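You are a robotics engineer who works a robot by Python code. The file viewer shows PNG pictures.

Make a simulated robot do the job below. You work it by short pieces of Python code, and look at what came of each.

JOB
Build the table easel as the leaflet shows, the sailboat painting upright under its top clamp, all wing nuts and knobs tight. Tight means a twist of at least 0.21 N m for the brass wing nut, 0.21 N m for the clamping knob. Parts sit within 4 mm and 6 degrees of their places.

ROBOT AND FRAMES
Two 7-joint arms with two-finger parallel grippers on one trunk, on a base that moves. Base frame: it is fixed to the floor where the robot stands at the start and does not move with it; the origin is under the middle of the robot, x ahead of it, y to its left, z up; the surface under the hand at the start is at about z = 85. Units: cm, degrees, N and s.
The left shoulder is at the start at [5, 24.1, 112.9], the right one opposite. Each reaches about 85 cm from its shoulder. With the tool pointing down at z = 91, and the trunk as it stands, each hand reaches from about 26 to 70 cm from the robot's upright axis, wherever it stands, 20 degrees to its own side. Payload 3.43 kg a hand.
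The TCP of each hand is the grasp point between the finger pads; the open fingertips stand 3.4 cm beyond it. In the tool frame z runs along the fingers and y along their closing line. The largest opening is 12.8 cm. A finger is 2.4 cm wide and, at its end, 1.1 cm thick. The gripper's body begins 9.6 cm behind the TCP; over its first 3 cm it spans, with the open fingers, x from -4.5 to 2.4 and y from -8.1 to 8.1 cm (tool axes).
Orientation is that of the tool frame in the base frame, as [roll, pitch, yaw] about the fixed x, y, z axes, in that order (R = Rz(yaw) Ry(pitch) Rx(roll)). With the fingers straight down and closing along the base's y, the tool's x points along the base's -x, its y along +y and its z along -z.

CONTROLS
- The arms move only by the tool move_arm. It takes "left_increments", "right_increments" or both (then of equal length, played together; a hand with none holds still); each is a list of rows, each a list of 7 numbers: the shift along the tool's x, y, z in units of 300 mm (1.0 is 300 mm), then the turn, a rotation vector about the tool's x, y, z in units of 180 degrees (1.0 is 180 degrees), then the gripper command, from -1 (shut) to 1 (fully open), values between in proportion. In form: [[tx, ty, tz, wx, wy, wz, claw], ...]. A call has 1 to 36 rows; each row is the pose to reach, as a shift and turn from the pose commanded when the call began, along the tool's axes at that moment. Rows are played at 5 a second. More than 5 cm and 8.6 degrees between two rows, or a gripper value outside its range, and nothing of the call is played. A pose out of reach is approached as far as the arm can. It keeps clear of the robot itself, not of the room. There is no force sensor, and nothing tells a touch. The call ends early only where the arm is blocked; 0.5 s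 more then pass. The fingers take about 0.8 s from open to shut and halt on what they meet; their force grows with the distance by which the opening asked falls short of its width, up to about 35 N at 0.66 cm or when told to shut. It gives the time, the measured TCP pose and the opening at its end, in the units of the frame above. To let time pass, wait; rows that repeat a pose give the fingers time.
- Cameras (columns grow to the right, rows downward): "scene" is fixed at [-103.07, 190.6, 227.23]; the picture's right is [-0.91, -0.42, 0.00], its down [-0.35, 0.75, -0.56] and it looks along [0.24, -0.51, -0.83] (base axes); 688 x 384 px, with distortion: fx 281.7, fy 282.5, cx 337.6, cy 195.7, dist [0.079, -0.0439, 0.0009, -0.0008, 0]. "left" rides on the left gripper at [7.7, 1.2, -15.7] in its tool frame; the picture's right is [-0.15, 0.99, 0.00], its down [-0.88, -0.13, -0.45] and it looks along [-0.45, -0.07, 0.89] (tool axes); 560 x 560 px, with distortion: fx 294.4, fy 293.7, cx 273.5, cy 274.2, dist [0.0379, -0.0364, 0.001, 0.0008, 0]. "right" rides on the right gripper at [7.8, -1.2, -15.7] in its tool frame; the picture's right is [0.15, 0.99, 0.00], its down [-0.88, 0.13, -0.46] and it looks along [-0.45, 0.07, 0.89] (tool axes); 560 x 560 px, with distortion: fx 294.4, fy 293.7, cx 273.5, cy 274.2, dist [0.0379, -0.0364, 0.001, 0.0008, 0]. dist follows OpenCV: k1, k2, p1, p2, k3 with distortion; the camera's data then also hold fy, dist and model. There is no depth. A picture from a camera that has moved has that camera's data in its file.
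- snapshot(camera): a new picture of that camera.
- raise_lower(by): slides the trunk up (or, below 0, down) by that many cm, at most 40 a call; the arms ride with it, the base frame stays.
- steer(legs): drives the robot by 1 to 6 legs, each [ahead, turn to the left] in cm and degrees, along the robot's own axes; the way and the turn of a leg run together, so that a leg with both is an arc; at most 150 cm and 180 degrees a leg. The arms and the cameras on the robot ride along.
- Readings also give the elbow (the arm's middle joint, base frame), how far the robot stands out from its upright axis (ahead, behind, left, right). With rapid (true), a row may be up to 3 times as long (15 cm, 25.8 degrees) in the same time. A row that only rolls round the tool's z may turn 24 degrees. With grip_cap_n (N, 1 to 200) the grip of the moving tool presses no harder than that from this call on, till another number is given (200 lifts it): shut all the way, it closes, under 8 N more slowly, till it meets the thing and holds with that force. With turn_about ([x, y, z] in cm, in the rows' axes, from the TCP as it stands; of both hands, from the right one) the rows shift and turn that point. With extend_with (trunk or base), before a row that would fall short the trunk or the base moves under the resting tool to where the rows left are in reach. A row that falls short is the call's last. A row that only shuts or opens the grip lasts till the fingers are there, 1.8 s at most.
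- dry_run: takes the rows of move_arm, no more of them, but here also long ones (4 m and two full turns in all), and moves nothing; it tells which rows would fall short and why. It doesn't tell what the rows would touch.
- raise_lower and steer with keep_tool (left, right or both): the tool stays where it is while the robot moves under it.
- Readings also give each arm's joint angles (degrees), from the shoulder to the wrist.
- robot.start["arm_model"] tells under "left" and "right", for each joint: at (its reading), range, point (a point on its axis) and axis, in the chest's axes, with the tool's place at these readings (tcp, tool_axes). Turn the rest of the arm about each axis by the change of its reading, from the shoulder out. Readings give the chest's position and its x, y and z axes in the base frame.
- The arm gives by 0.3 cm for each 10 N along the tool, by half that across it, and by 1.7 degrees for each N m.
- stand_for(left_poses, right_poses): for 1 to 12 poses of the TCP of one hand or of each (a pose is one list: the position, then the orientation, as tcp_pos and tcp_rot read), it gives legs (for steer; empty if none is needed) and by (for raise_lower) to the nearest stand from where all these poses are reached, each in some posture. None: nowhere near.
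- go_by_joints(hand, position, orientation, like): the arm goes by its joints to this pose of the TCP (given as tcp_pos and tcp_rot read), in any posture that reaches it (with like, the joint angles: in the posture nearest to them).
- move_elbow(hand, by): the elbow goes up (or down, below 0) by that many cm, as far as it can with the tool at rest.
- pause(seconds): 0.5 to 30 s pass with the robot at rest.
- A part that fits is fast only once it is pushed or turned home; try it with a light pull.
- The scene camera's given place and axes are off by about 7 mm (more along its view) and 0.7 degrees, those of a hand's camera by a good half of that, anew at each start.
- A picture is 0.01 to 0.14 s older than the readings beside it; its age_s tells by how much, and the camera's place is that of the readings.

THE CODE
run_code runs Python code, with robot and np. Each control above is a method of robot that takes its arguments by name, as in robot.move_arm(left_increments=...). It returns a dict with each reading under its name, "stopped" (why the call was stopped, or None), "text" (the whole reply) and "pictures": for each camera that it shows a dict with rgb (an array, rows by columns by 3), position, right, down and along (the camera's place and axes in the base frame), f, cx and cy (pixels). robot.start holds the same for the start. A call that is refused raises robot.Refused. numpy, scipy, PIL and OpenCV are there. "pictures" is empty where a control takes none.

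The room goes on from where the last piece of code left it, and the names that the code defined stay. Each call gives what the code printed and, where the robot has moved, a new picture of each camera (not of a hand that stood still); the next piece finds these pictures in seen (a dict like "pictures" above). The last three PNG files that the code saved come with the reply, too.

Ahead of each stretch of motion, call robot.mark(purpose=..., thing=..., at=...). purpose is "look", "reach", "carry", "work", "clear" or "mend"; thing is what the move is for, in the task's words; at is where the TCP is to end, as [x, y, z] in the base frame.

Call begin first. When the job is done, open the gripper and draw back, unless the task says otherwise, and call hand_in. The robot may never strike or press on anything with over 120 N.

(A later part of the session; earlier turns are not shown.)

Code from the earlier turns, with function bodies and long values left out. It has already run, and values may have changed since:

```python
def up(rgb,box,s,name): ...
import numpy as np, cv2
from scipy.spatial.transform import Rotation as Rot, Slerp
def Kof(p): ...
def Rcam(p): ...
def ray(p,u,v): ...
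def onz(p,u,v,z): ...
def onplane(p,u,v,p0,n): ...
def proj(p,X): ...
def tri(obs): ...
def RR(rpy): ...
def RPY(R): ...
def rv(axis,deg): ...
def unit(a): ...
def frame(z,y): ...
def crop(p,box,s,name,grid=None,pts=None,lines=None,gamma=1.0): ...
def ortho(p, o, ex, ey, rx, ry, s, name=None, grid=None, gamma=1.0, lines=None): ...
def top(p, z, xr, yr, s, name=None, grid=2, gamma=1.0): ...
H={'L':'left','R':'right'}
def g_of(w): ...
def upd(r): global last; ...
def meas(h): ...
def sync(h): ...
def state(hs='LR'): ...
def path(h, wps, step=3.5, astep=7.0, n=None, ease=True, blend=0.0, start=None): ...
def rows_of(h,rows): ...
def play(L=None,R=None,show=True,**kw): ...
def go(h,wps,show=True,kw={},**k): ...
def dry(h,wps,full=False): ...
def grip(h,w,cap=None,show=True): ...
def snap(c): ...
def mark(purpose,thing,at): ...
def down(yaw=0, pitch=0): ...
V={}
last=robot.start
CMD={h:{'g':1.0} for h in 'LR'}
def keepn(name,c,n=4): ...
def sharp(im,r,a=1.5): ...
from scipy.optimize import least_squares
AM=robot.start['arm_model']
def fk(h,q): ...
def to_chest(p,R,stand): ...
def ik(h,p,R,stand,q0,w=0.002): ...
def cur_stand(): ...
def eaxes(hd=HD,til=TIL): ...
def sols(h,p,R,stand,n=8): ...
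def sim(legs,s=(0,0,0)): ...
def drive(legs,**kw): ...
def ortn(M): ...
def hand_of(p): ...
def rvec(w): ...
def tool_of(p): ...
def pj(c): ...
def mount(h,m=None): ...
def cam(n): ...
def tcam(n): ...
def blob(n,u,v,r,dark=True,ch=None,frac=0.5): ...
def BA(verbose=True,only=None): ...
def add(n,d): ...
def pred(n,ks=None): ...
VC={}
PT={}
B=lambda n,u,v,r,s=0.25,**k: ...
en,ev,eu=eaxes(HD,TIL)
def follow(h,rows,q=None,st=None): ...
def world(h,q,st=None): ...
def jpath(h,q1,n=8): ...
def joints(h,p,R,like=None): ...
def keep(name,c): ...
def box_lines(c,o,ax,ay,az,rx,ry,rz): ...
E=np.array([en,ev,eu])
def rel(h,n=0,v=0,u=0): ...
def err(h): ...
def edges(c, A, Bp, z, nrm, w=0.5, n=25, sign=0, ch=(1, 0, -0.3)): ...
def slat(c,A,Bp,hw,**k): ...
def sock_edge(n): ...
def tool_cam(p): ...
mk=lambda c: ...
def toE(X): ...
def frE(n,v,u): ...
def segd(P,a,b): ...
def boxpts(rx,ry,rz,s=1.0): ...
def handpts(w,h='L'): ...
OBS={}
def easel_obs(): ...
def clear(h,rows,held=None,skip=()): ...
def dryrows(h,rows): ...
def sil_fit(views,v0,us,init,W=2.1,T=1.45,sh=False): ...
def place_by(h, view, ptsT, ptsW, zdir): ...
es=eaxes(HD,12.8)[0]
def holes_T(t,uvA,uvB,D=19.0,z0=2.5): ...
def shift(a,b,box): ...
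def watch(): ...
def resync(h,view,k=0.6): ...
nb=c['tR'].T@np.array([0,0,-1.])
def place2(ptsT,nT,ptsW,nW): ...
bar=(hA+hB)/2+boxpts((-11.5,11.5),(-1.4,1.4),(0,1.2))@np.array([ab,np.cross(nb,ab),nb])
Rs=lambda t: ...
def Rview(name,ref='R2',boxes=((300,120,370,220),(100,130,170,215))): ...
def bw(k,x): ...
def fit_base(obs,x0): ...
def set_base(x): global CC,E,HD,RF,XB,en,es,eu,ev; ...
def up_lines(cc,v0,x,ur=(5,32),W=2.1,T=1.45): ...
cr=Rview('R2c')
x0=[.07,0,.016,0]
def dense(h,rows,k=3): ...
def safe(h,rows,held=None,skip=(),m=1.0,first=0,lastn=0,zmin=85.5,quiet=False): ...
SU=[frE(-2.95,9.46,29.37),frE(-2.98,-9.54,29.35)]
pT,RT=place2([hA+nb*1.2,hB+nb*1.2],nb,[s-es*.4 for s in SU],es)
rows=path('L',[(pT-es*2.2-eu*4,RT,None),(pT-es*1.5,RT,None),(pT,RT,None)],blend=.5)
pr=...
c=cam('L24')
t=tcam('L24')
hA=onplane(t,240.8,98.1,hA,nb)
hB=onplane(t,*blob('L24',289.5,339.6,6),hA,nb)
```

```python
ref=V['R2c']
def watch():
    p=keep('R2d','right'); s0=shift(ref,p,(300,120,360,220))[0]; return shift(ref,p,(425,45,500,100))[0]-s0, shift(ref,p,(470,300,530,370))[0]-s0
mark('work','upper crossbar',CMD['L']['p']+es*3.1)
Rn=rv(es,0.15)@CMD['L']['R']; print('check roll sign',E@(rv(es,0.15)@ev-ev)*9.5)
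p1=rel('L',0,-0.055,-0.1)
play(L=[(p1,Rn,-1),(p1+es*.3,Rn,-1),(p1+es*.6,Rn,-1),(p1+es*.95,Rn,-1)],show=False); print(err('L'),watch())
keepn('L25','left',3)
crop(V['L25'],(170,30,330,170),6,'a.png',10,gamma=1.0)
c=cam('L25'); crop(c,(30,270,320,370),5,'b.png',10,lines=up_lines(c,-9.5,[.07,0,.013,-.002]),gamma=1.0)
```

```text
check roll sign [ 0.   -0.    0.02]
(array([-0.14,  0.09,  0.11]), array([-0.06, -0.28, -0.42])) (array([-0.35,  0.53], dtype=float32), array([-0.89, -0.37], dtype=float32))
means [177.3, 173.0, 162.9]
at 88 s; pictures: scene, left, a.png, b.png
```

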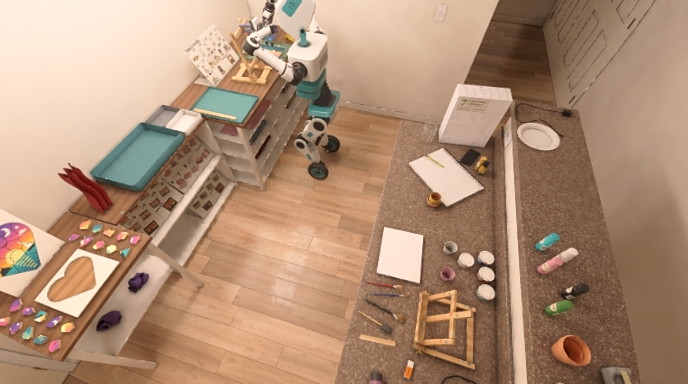

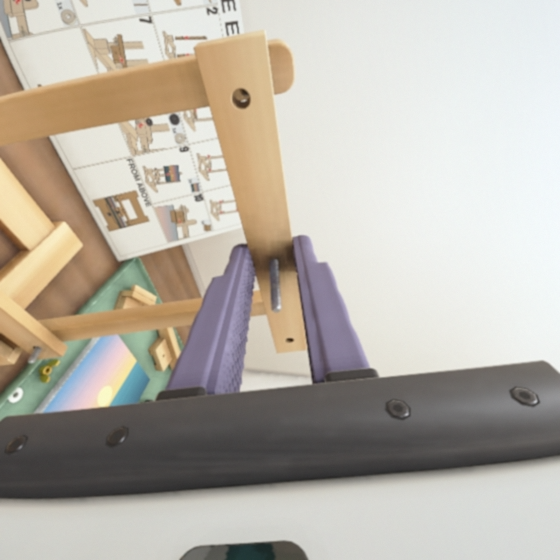

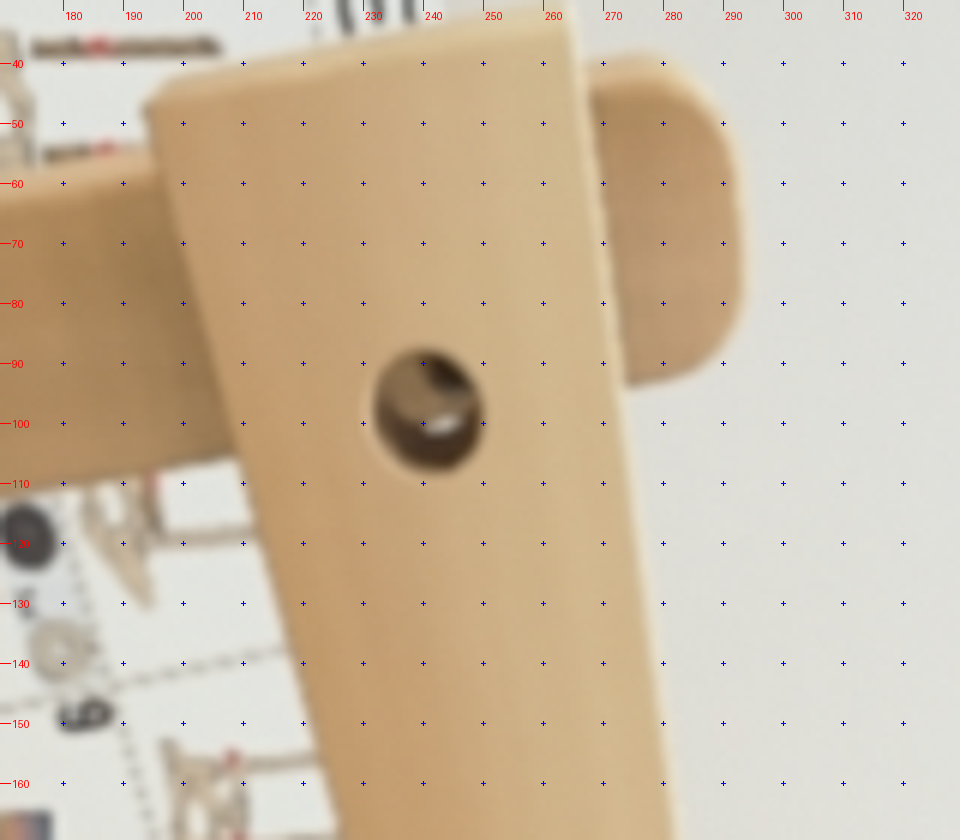

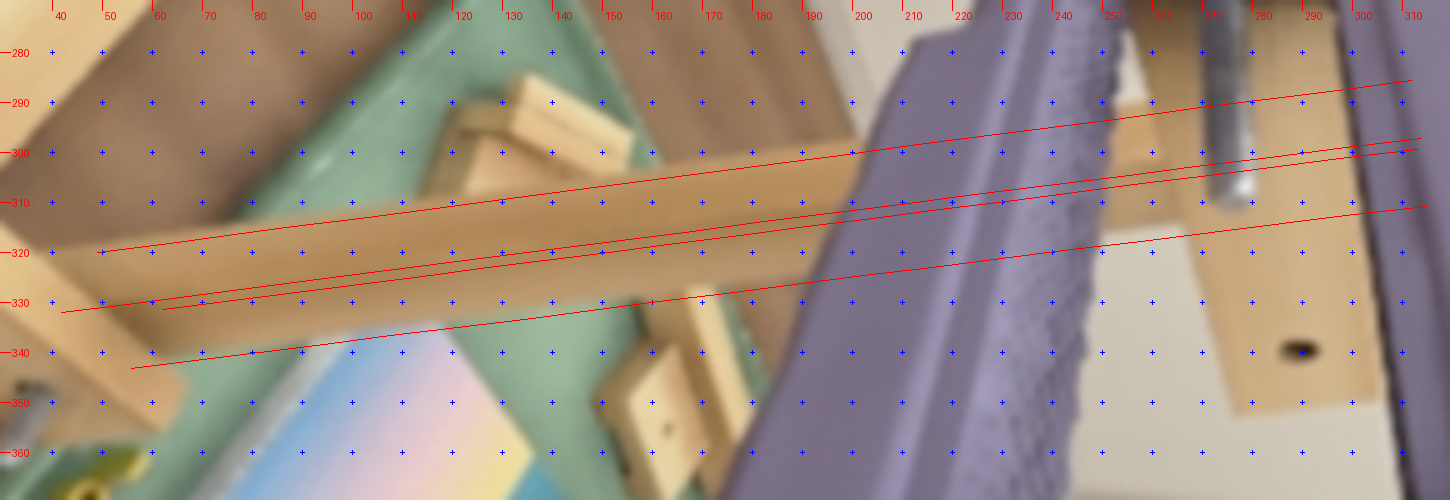

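```python
mark('mend','upper crossbar',CMD['L']['p']-es*1.8)
go('L',[(CMD['L']['p']-es*1.8,None,None)],n=4,show=False); print(err('L'),watch())
keepn('L26','left',3); V['L26']['loaded']=True
def look_pose(h,target,dirv,dist,xhint,ang=7):
    # camera at target+dist*dirv, the target seen ang degrees off the tool's z toward the fingers
    d=-unit(dirv); xh=np.array(xhint,float); xp=unit(xh-(xh@d)*d)
    z=d*np.cos(np.radians(ang))+xp*np.sin(np.radians(ang)); x=xp*np.cos(np.radians(ang))-d*np.sin(np.radians(ang))
    R=np.array([x,np.cross(z,x),z]).T; return np.array(target)-d*dist-R@mount(h)[0],R
qR=np.array(last['right_joint angles'])
for dv in [(-.3,-.75,.55),(-.3,-.9,.3),(-.25,-.65,.72)]:
    for xh in [-en,-eu,en]:
        p,R=look_pose('R',SU[1],E.T@np.array(dv),25,xh); q,e=ik('R',p,R,cur_stand(),qR); print(dv,xh,p,q.round(0),round(e,2))
```

```text
(array([-0.03, -0.03,  0.04]), array([-0.06, -0.09, -0.13])) (array([-0.03,  0.  ], dtype=float32), array([-0.18,  0.05], dtype=float32))
means [185.5, 169.6, 183.8]
(-0.3, -0.75, 0.55) [-0.94 -0.26  0.21] [ 60.34   8.35 127.52] [ 114.   18.  -53.    7.  108. -112.   22.] 5.74
(-0.3, -0.75, 0.55) [-0.2  -0.06 -0.98] [ 55.04  11.24 131.47] [ 123.   14.  -75.    8.  122. -114.  -51.] 2.53
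(-0.3, -0.75, 0.55) [ 0.94  0.26 -0.21] [ 48.93   7.04 126.36] [  97.   42.  -39.   67.  111. -103. -126.] 0.0
(-0.3, -0.9, 0.3) [-0.94 -0.26  0.21] [ 60.3    6.59 124.88] [ 106.   23.  -45.    8.  116. -110.   24.] 3.53
(-0.3, -0.9, 0.3) [-0.2  -0.06 -0.98] [ 54.84   8.47 130.04] [ 114.   23.  -48.   15.  113. -111.  -50.] 0.02
(-0.3, -0.9, 0.3) [ 0.94  0.26 -0.21] [ 48.77   6.22 124.43] [  78.   46.  -23.   78.  116.  -93. -120.] 0.0
(-0.25, -0.65, 0.72) [-0.94 -0.26  0.21] [ 60.73  10.17 128.66] [ 118.   14.  -64.    7.  109. -115.   19.] 8.29
(-0.25, -0.65, 0.72) [-0.2  -0.06 -0.98] [ 55.41  13.31 131.94] [ 127.    9. -105.    8.  144. -115.  -52.] 5.13
(-0.25, -0.65, 0.72) [ 0.94  0.26 -0.21] [ 49.5    7.68 127.73] [ 109.   33.  -48.   52.  107. -113. -135.] 0.0
at 89 s; pictures: scene, left
```

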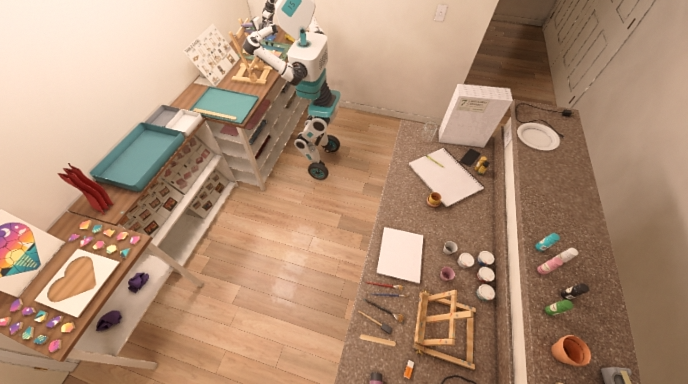

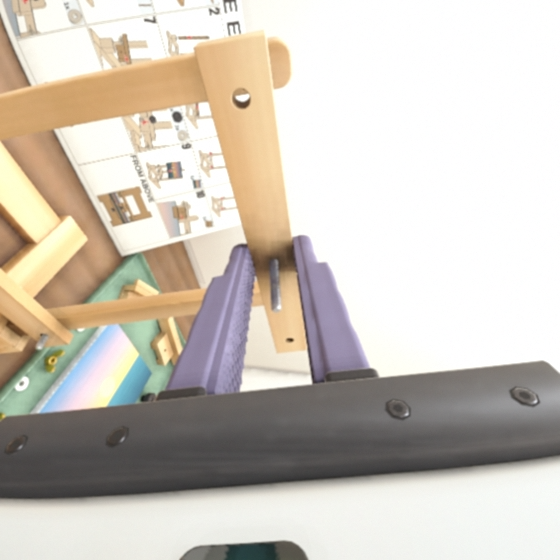

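```python
from scipy.optimize import minimize
def view_search(h,target,dirv,dist,q0,wd=300):
    rg=np.array(AM[H[h]]['range']); mp,mR=mount(h); dirv=unit(dirv)
    def f(q):
        p,R,_=world(h,q); cp=p+R@mp; c_=(np.array(target)-cp)@(R@mR); uv=pj(c_); d=cp-target
        pen=[max(0,abs(uv[0]-273)-170)*.3,max(0,uv[1]-200)*.3,max(0,60-uv[1])*.3]
        return np.r_[(unit(d)-dirv)*wd,(np.linalg.norm(d)-dist)*5,pen,(q-q0)*.08]
    s=least_squares(f,np.clip(q0,rg[:,0]+13,rg[:,1]-13),bounds=(rg[:,0]+12,rg[:,1]-12)); p,R,_=world(h,s.x); cp=p+R@mp
    print(s.x.round(0),p,'dir',E@unit(cp-target),np.linalg.norm(cp-target).round(1),pj((np.array(target)-cp)@(R@mR))); return p,R
p,R=view_search('R',SU[1],E.T@np.array([-.38,-.82,.42]),25,qR)
OBS['bar']=(frE(-5,-11.5,29.4),frE(-5,11.5,29.4),1.6); OBS['Lhand']=(frE(-8,-1,29.4),frE(-30,4,29.4),9)
rows=path('R',[(p,R,None)])
mark('look','upper crossbar',p)
if safe('R',rows,m=2):
    play(R=rows); keepn('R3','right',4); V['R3']['loaded']=False
    uv=proj(cam('R3'),SU[1])[0]; print(uv)
    crop(V['R3'],(uv[0]-55,uv[1]-55,uv[0]+55,uv[1]+55),10,'a.png',10,pts=[uv])
```

```text
[111.  35. -59.  53.  96. -83. -30.] [ 61.84   7.34 130.82] dir [-0.38 -0.82  0.42] 25.0 [443.64 200.09]
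clearance 0.5 at bar row 6 of 11, lowest 106.8 NOT OK
at 89 s; pictures: none, as the robot has not moved
```

```python
sl=Slerp([0,1],Rot.from_matrix([CMD['R']['R'],R]))
rows=path('R',[([58,-2,122],sl([.55]).as_matrix()[0],None),(p,R,None)],blend=1)
if safe('R',rows,m=2):
    play(R=rows); keepn('R3','right',4)
    uv=proj(cam('R3'),SU[1])[0]; print(uv)
    crop(V['R3'],(uv[0]-55,uv[1]-55,uv[0]+55,uv[1]+55),10,'a.png',10,pts=[uv])
```

```text
clearance 2.7 at bar row 8 of 11, lowest 106.8 OK
R pos [ 61.76   7.4  130.71] rot [-161.5   52.5 -108.1] w 12.82 | meas-cmd [-0.08  0.06 -0.11] [-0.16 -0.04 -0.05] 
   q [110.8, 35.1, -58.1, 53.5, 95.4, -83.1, -29.8] elbow [28.65, -15.02, 123.23]
t 91.7 stopped None base [-5.79, 21.58, 8.3] chest [-5.66, 21.36, 113.0]
means [170.1, 163.6, 183.3, 174.0]
[443.08 201.26]
at 92 s; pictures: scene, right, a.png
```

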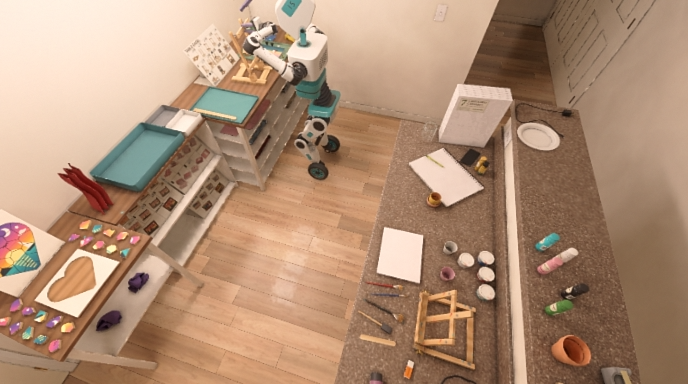

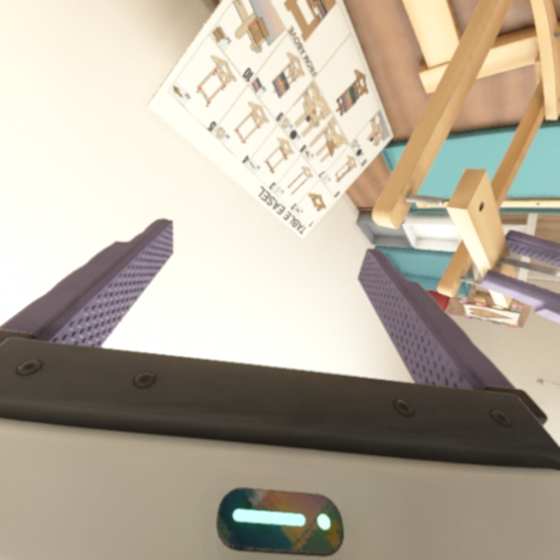

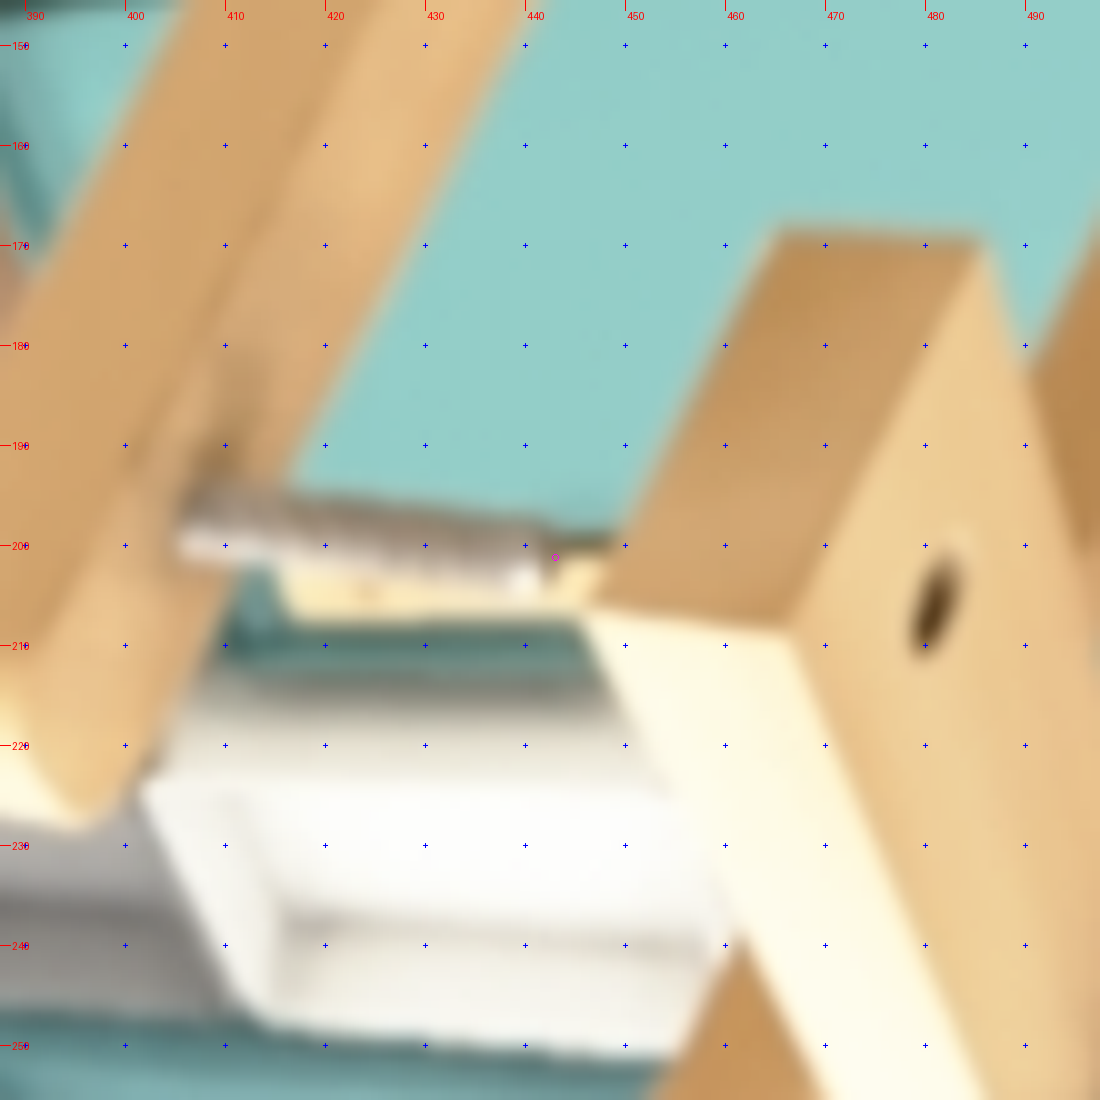

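```python
pr3=pred('R3'); pr6=pred('L26'); print({k:v.round(1).tolist() for k,v in pr3.items() if k[0]=='l'})
add('R3',{'l8':B('R3',*pr3['l8'],6),'l8s':B('R3',*pr3['l8s'],4.5),'lsun':B('R3',*pr3['lsun'],3.5,.6,dark=False,ch=[.3,.7,0]),'lK':B('R3',*pr3['lK'],5),'uR':(441.9,201.2,.5),'hB26':B('R3',481,206,8,.3)})
add('L26',{'l8':B('L26',*pr6['l8'],8.5),'l8s':B('L26',*pr6['l8s'],5.5),'lab':B('L26',*pr6['lab'],3.5,.5),'hB26':B('L26',289.5,339.6,6,.3)})
add('L23',{'uR':(381,310,.5)})
BA(only=['uR','uL','hB']); print(VC['R3'],VC['L26'])
print('uR',toE(PT['uR']),'hole front',toE(PT['hB26']),'uL',toE(PT['uL']))
c=cam('L26'); t=tcam('L26')
for hh in (hA,hB): print('front of hole by the left camera',toE(c['tp']+c['tR']@hh))
print('bar axis',E@c['tR']@nb, 'stud axis',E@es)
print('stud base',toE(tri([(cam('R3'),407,197.7),(cam('L23'),375,291.3)])[0]))
crop(V['R3'],(200,0,560,330),3.5,'a.png',10,pts=pred('R3').values())
```

```text
{'lK': [358.8, 152.3], 'la2': [304.7, 42.0], 'lk': [371.6, 139.0], 'lsun': [348.4, 97.0], 'l8': [293.1, 134.4], 'l8s': [308.0, 118.2]}
rms px 0.19 finger [1.17 0.09 3.36] res [ 0.22  0.04  0.15  0.36  0.44 -0.15  0.36 -0.05 -0.11 -0.2  -0.22  0.01  0.27  0.3  -0.34 -0.28  0.27 -0.01 -0.2   0.14 -0.22  0.19]
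L [-0.1   0.1   1.12  0.21  0.08  0.24] [0.02 0.02 0.02 0.03 0.03 0.03]
R [-0.11  0.32  0.46 -0.08  0.06 -0.22] [0.03 0.03 0.04 0.05 0.05 0.05]
  R1 [ 0.01  0.06  0.02  0.03 -0.01  0.01]
  R2 [ 0.04 -0.03 -0.01 -0.03  0.01 -0.03]
  R3 [-0.03 -0.   -0.    0.01  0.    0.01]
  leaf1 [-0.04 -0.01 -0.06 -0.01  0.02  0.  ]
hB26 [ 52.1   14.03 122.07] [0.05 0.06 0.04]
uL [ 49.29  33.08 121.48] [0.11 0.04 0.04]
uR [ 54.43  14.68 121.49] [0.05 0.09 0.05]
[-0.03 -0.   -0.    0.01  0.    0.01] [ 0.03  0.03  0.04 -0.   -0.01  0.01]
uR [-2.95 -9.59 29.37] hole front [-5.44 -9.6  29.43] uL [-3.02  9.52 29.35]
front of hole by the left camera [-5.41  9.43 29.38]
front of hole by the left camera [-5.48 -9.57 29.42]
bar axis [ 1.   -0.   -0.01] stud axis [ 1.    0.   -0.01]
stud base [-0.42 -9.71 29.43]
at 92 s; pictures: a.png
```

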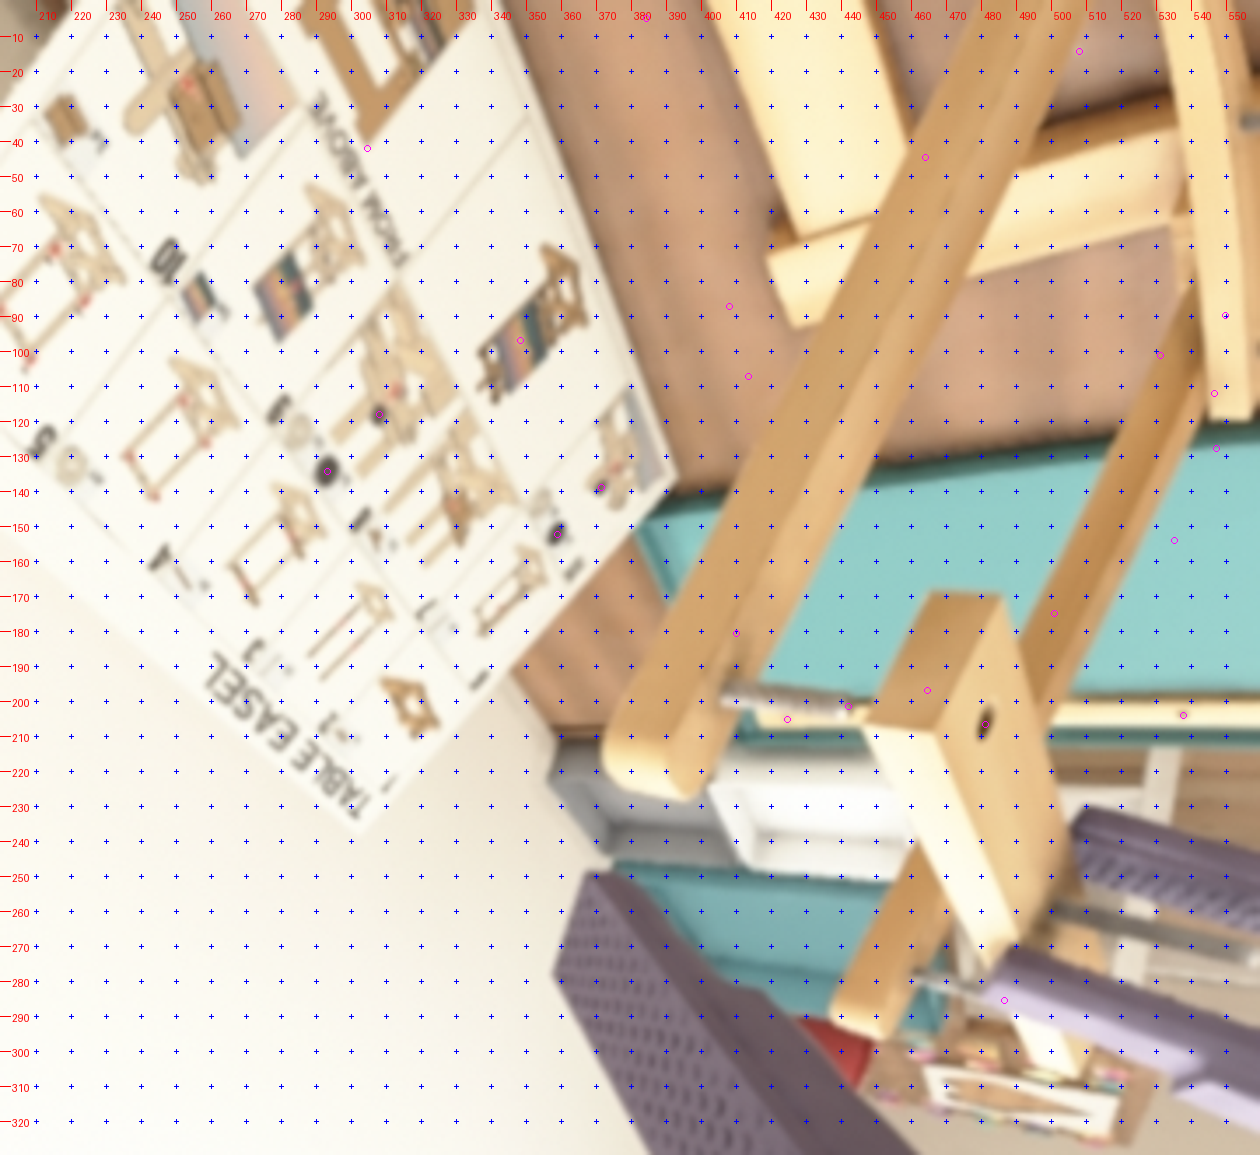

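```python
def about(h,P0,Rw,d=(0,0,0)):
    return P0+Rw@(CMD[h]['p']-P0)+np.array(d,float), Rw@CMD[h]['R']
resync('L','L26')
PB=c['tp']+c['tR']@(hB+nb*.6)
Ry=rv(eu,2.0); print('left end moves',E@(Ry@ev-ev)*19)
p1,R1=about('L',PB,Ry,-ev*0.05-eu*0.01)
ref=V['R3']
def watch():
    p=keep('R3b','right'); s0=shift(ref,p,(250,40,370,200))[0]; return (shift(ref,p,(365,175,408,232))[0]-s0).round(2), (shift(ref,p,(432,280,460,300))[0]-s0).round(2)
mark('work','upper crossbar',p1+es*4)
play(L=path('L',[(p1+es*.9,R1,None)],n=3)+[(p1+es*s,R1,-1) for s in (1.2,1.5,1.75)],show=False); print(err('L'),watch())
keepn('L27','left',3); V['L27']['loaded']=True
crop(V['L27'],(200,60,300,130),8,'a.png',10)
crop(V['R3b'],(360,150,500,310),7,'b.png',10)
```

```text
resync [-0.02  0.    0.08]
left end moves [-0.66 -0.01  0.  ]
(array([ 0.02,  0.09, -0.02]), array([-0.14, -0.09, -0.21])) (array([-0.45,  0.25], dtype=float32), array([0.24, 0.03], dtype=float32))
means [186.4, 168.1, 181.8]
at 93 s; pictures: scene, left, a.png, b.png
```

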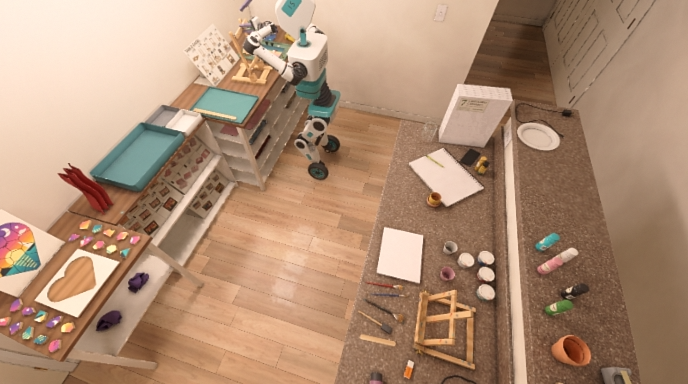

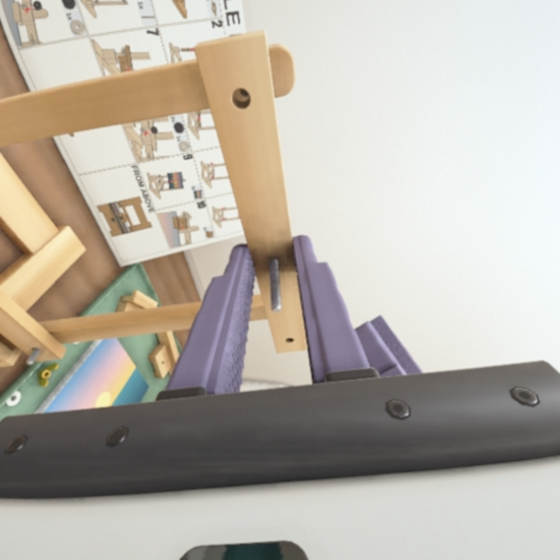

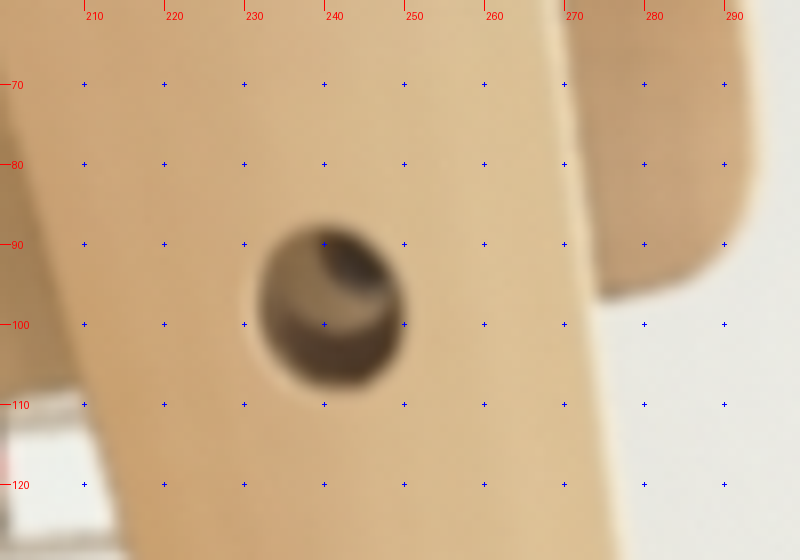

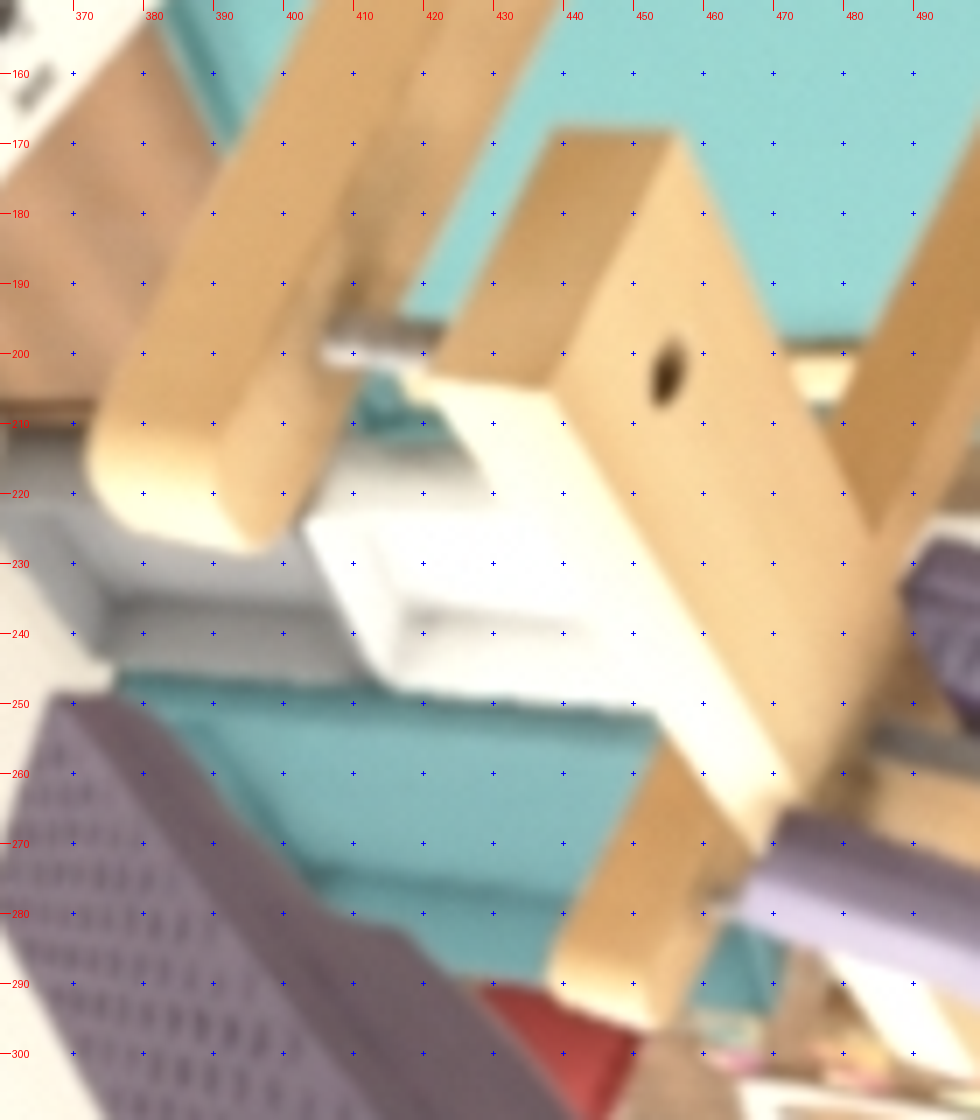

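```python
PB=CMD['L']['p']+CMD['L']['R']@(hB+nb*1.0)
Rr=rv(es,0.52); print(E@(Rr@ev-ev)*19)
p1,R1=about('L',PB,Rr,ev*0.05)
play(L=[(p1,R1,-1)]*2,show=False); print(err('L'),watch())
keepn('L27','left',3); V['L27']['loaded']=True
crop(V['L27'],(220,75,270,120),16,'a.png',5,gamma=.8)
```

```text
[ 0.   -0.    0.17]
(array([0.12, 0.06, 0.06]), array([-0.05,  0.26, -0.1 ])) (array([-0.04,  0.36], dtype=float32), array([0.33, 0.11], dtype=float32))
means [170.5, 160.8, 193.2]
at 94 s; pictures: scene, a.png
```

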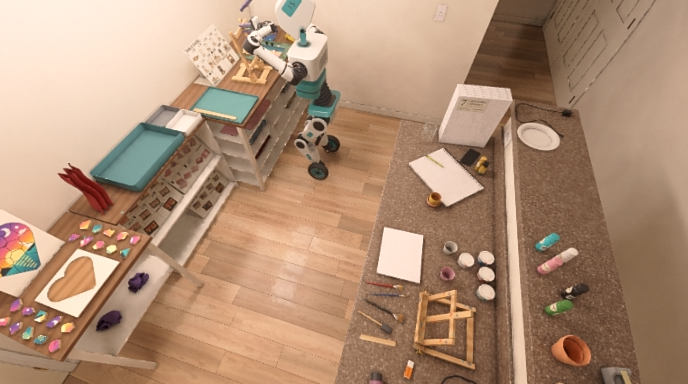

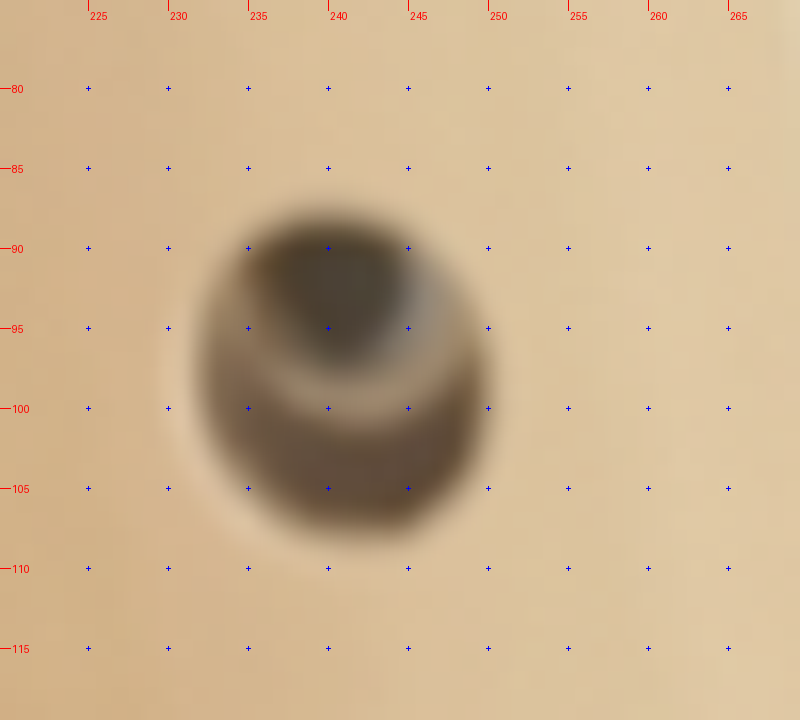

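```python
PB=CMD['L']['p']+CMD['L']['R']@(hB+nb*1.0)
p1,R1=about('L',PB,rv(eu,-2.0),es*.1)
go('L',[(p1,R1,None)],n=3,ease=False,show=False); w=watch(); print(err('L'),w)
if abs(w[0][0])<1.5:
    tot=0
    for s,n in ((1.6,4),(.2,1),(.15,1),(.15,1),(.15,1),(.15,1)):
        go('L',[(CMD['L']['p']+es*s,None,None)],n=n,show=False); tot+=s; p=keep('R3b','right'); w=shift(ref,p,(365,185,400,232))[0]-shift(ref,p,(250,40,370,200))[0]; print(round(tot,2),err('L'),w)
        if w[0]<-0.9: break
keepn('L28','left',3); V['L28']['loaded']=True
crop(V['L28'],(170,20,370,390),3.5,'a.png',10)
crop(V['R3b'],(360,150,500,310),7,'b.png',10)
```

```text
(array([-0.  ,  0.08, -0.09]), array([-0.06, -0.13, -0.12])) (array([0.  , 0.51], dtype=float32), array([0.25, 0.2 ], dtype=float32))
1.6 (array([ 0.09,  0.17, -0.07]), array([-0.08, -0.13, -0.02])) [-0.24  0.67]
1.8 (array([ 0.01, -0.03, -0.12]), array([ 0.17, -0.  ,  0.02])) [-0.68  0.4 ]
1.95 (array([-0.1 , -0.09,  0.01]), array([ 0.14, -0.1 ,  0.02])) [-0.75  0.39]
2.1 (array([ 0.05,  0.09, -0.01]), array([-0.27, -0.16, -0.16])) [-1.22  0.17]
means [177.7, 195.3, 183.3]
at 97 s; pictures: scene, left, a.png, b.png
```

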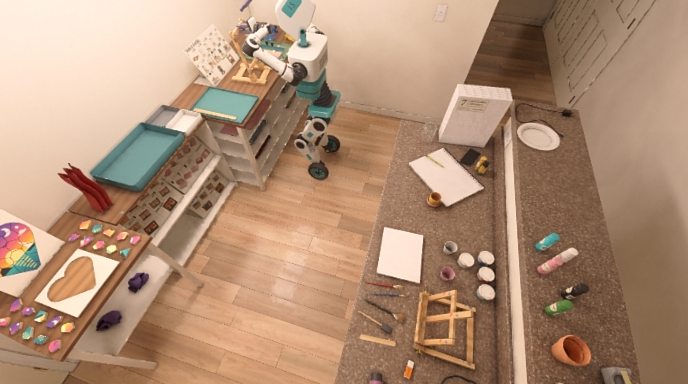

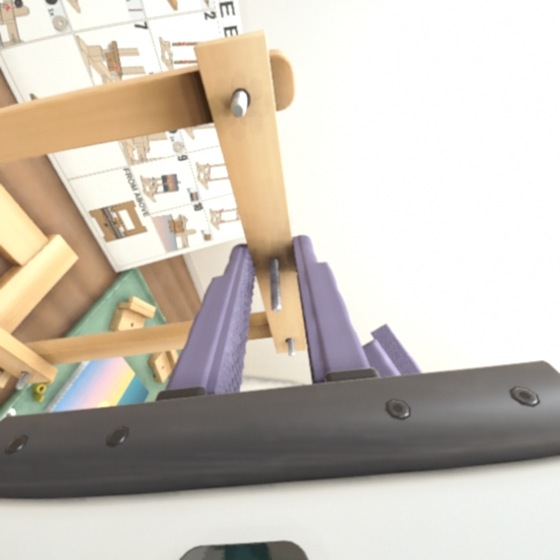

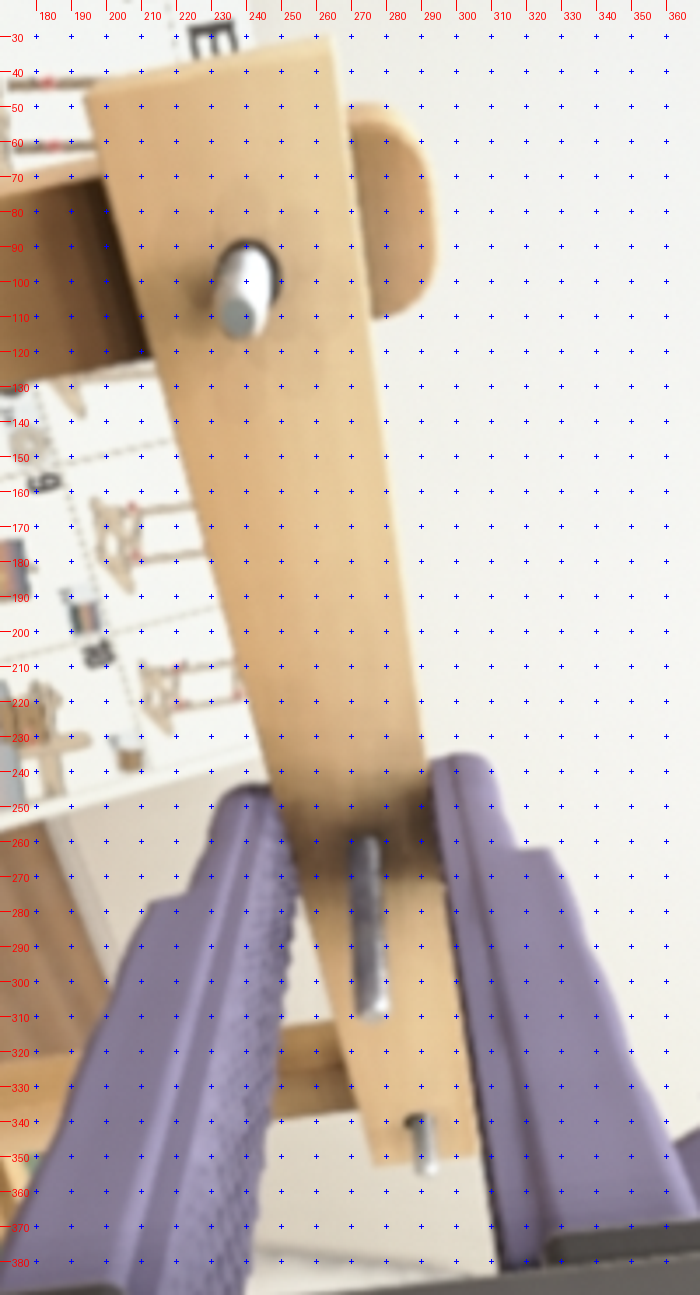

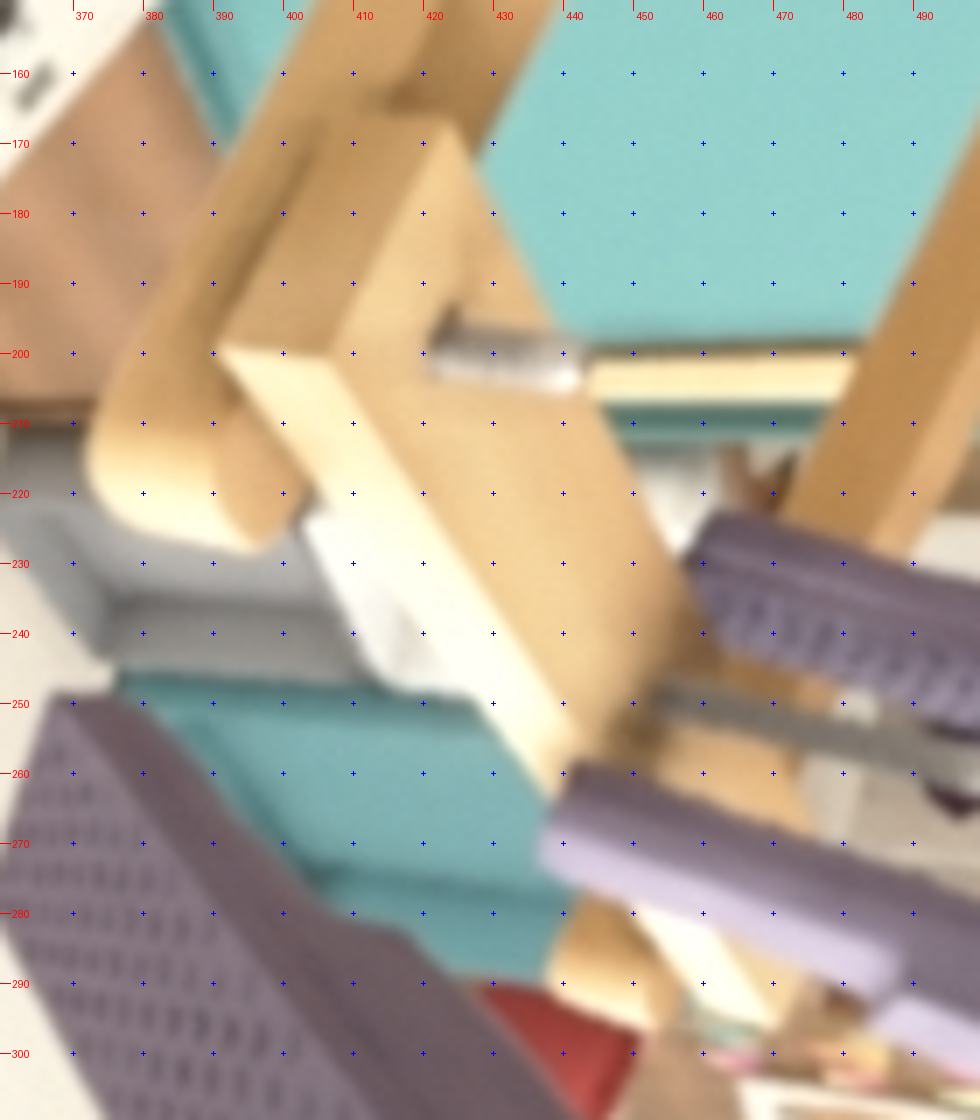

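```python
top(cam('R2'),85.6,(36,90),(-30,12),25,'a.png',2,gamma=1.3)
crop(V['R0'],(90,190,310,360),6.5,'b.png',10,gamma=1.3)
crop(V['R2'],(90,0,400,300),4.6,'c.png',10,gamma=1.3)
```

```text
at 97 s; pictures: a.png, b.png, c.png
```

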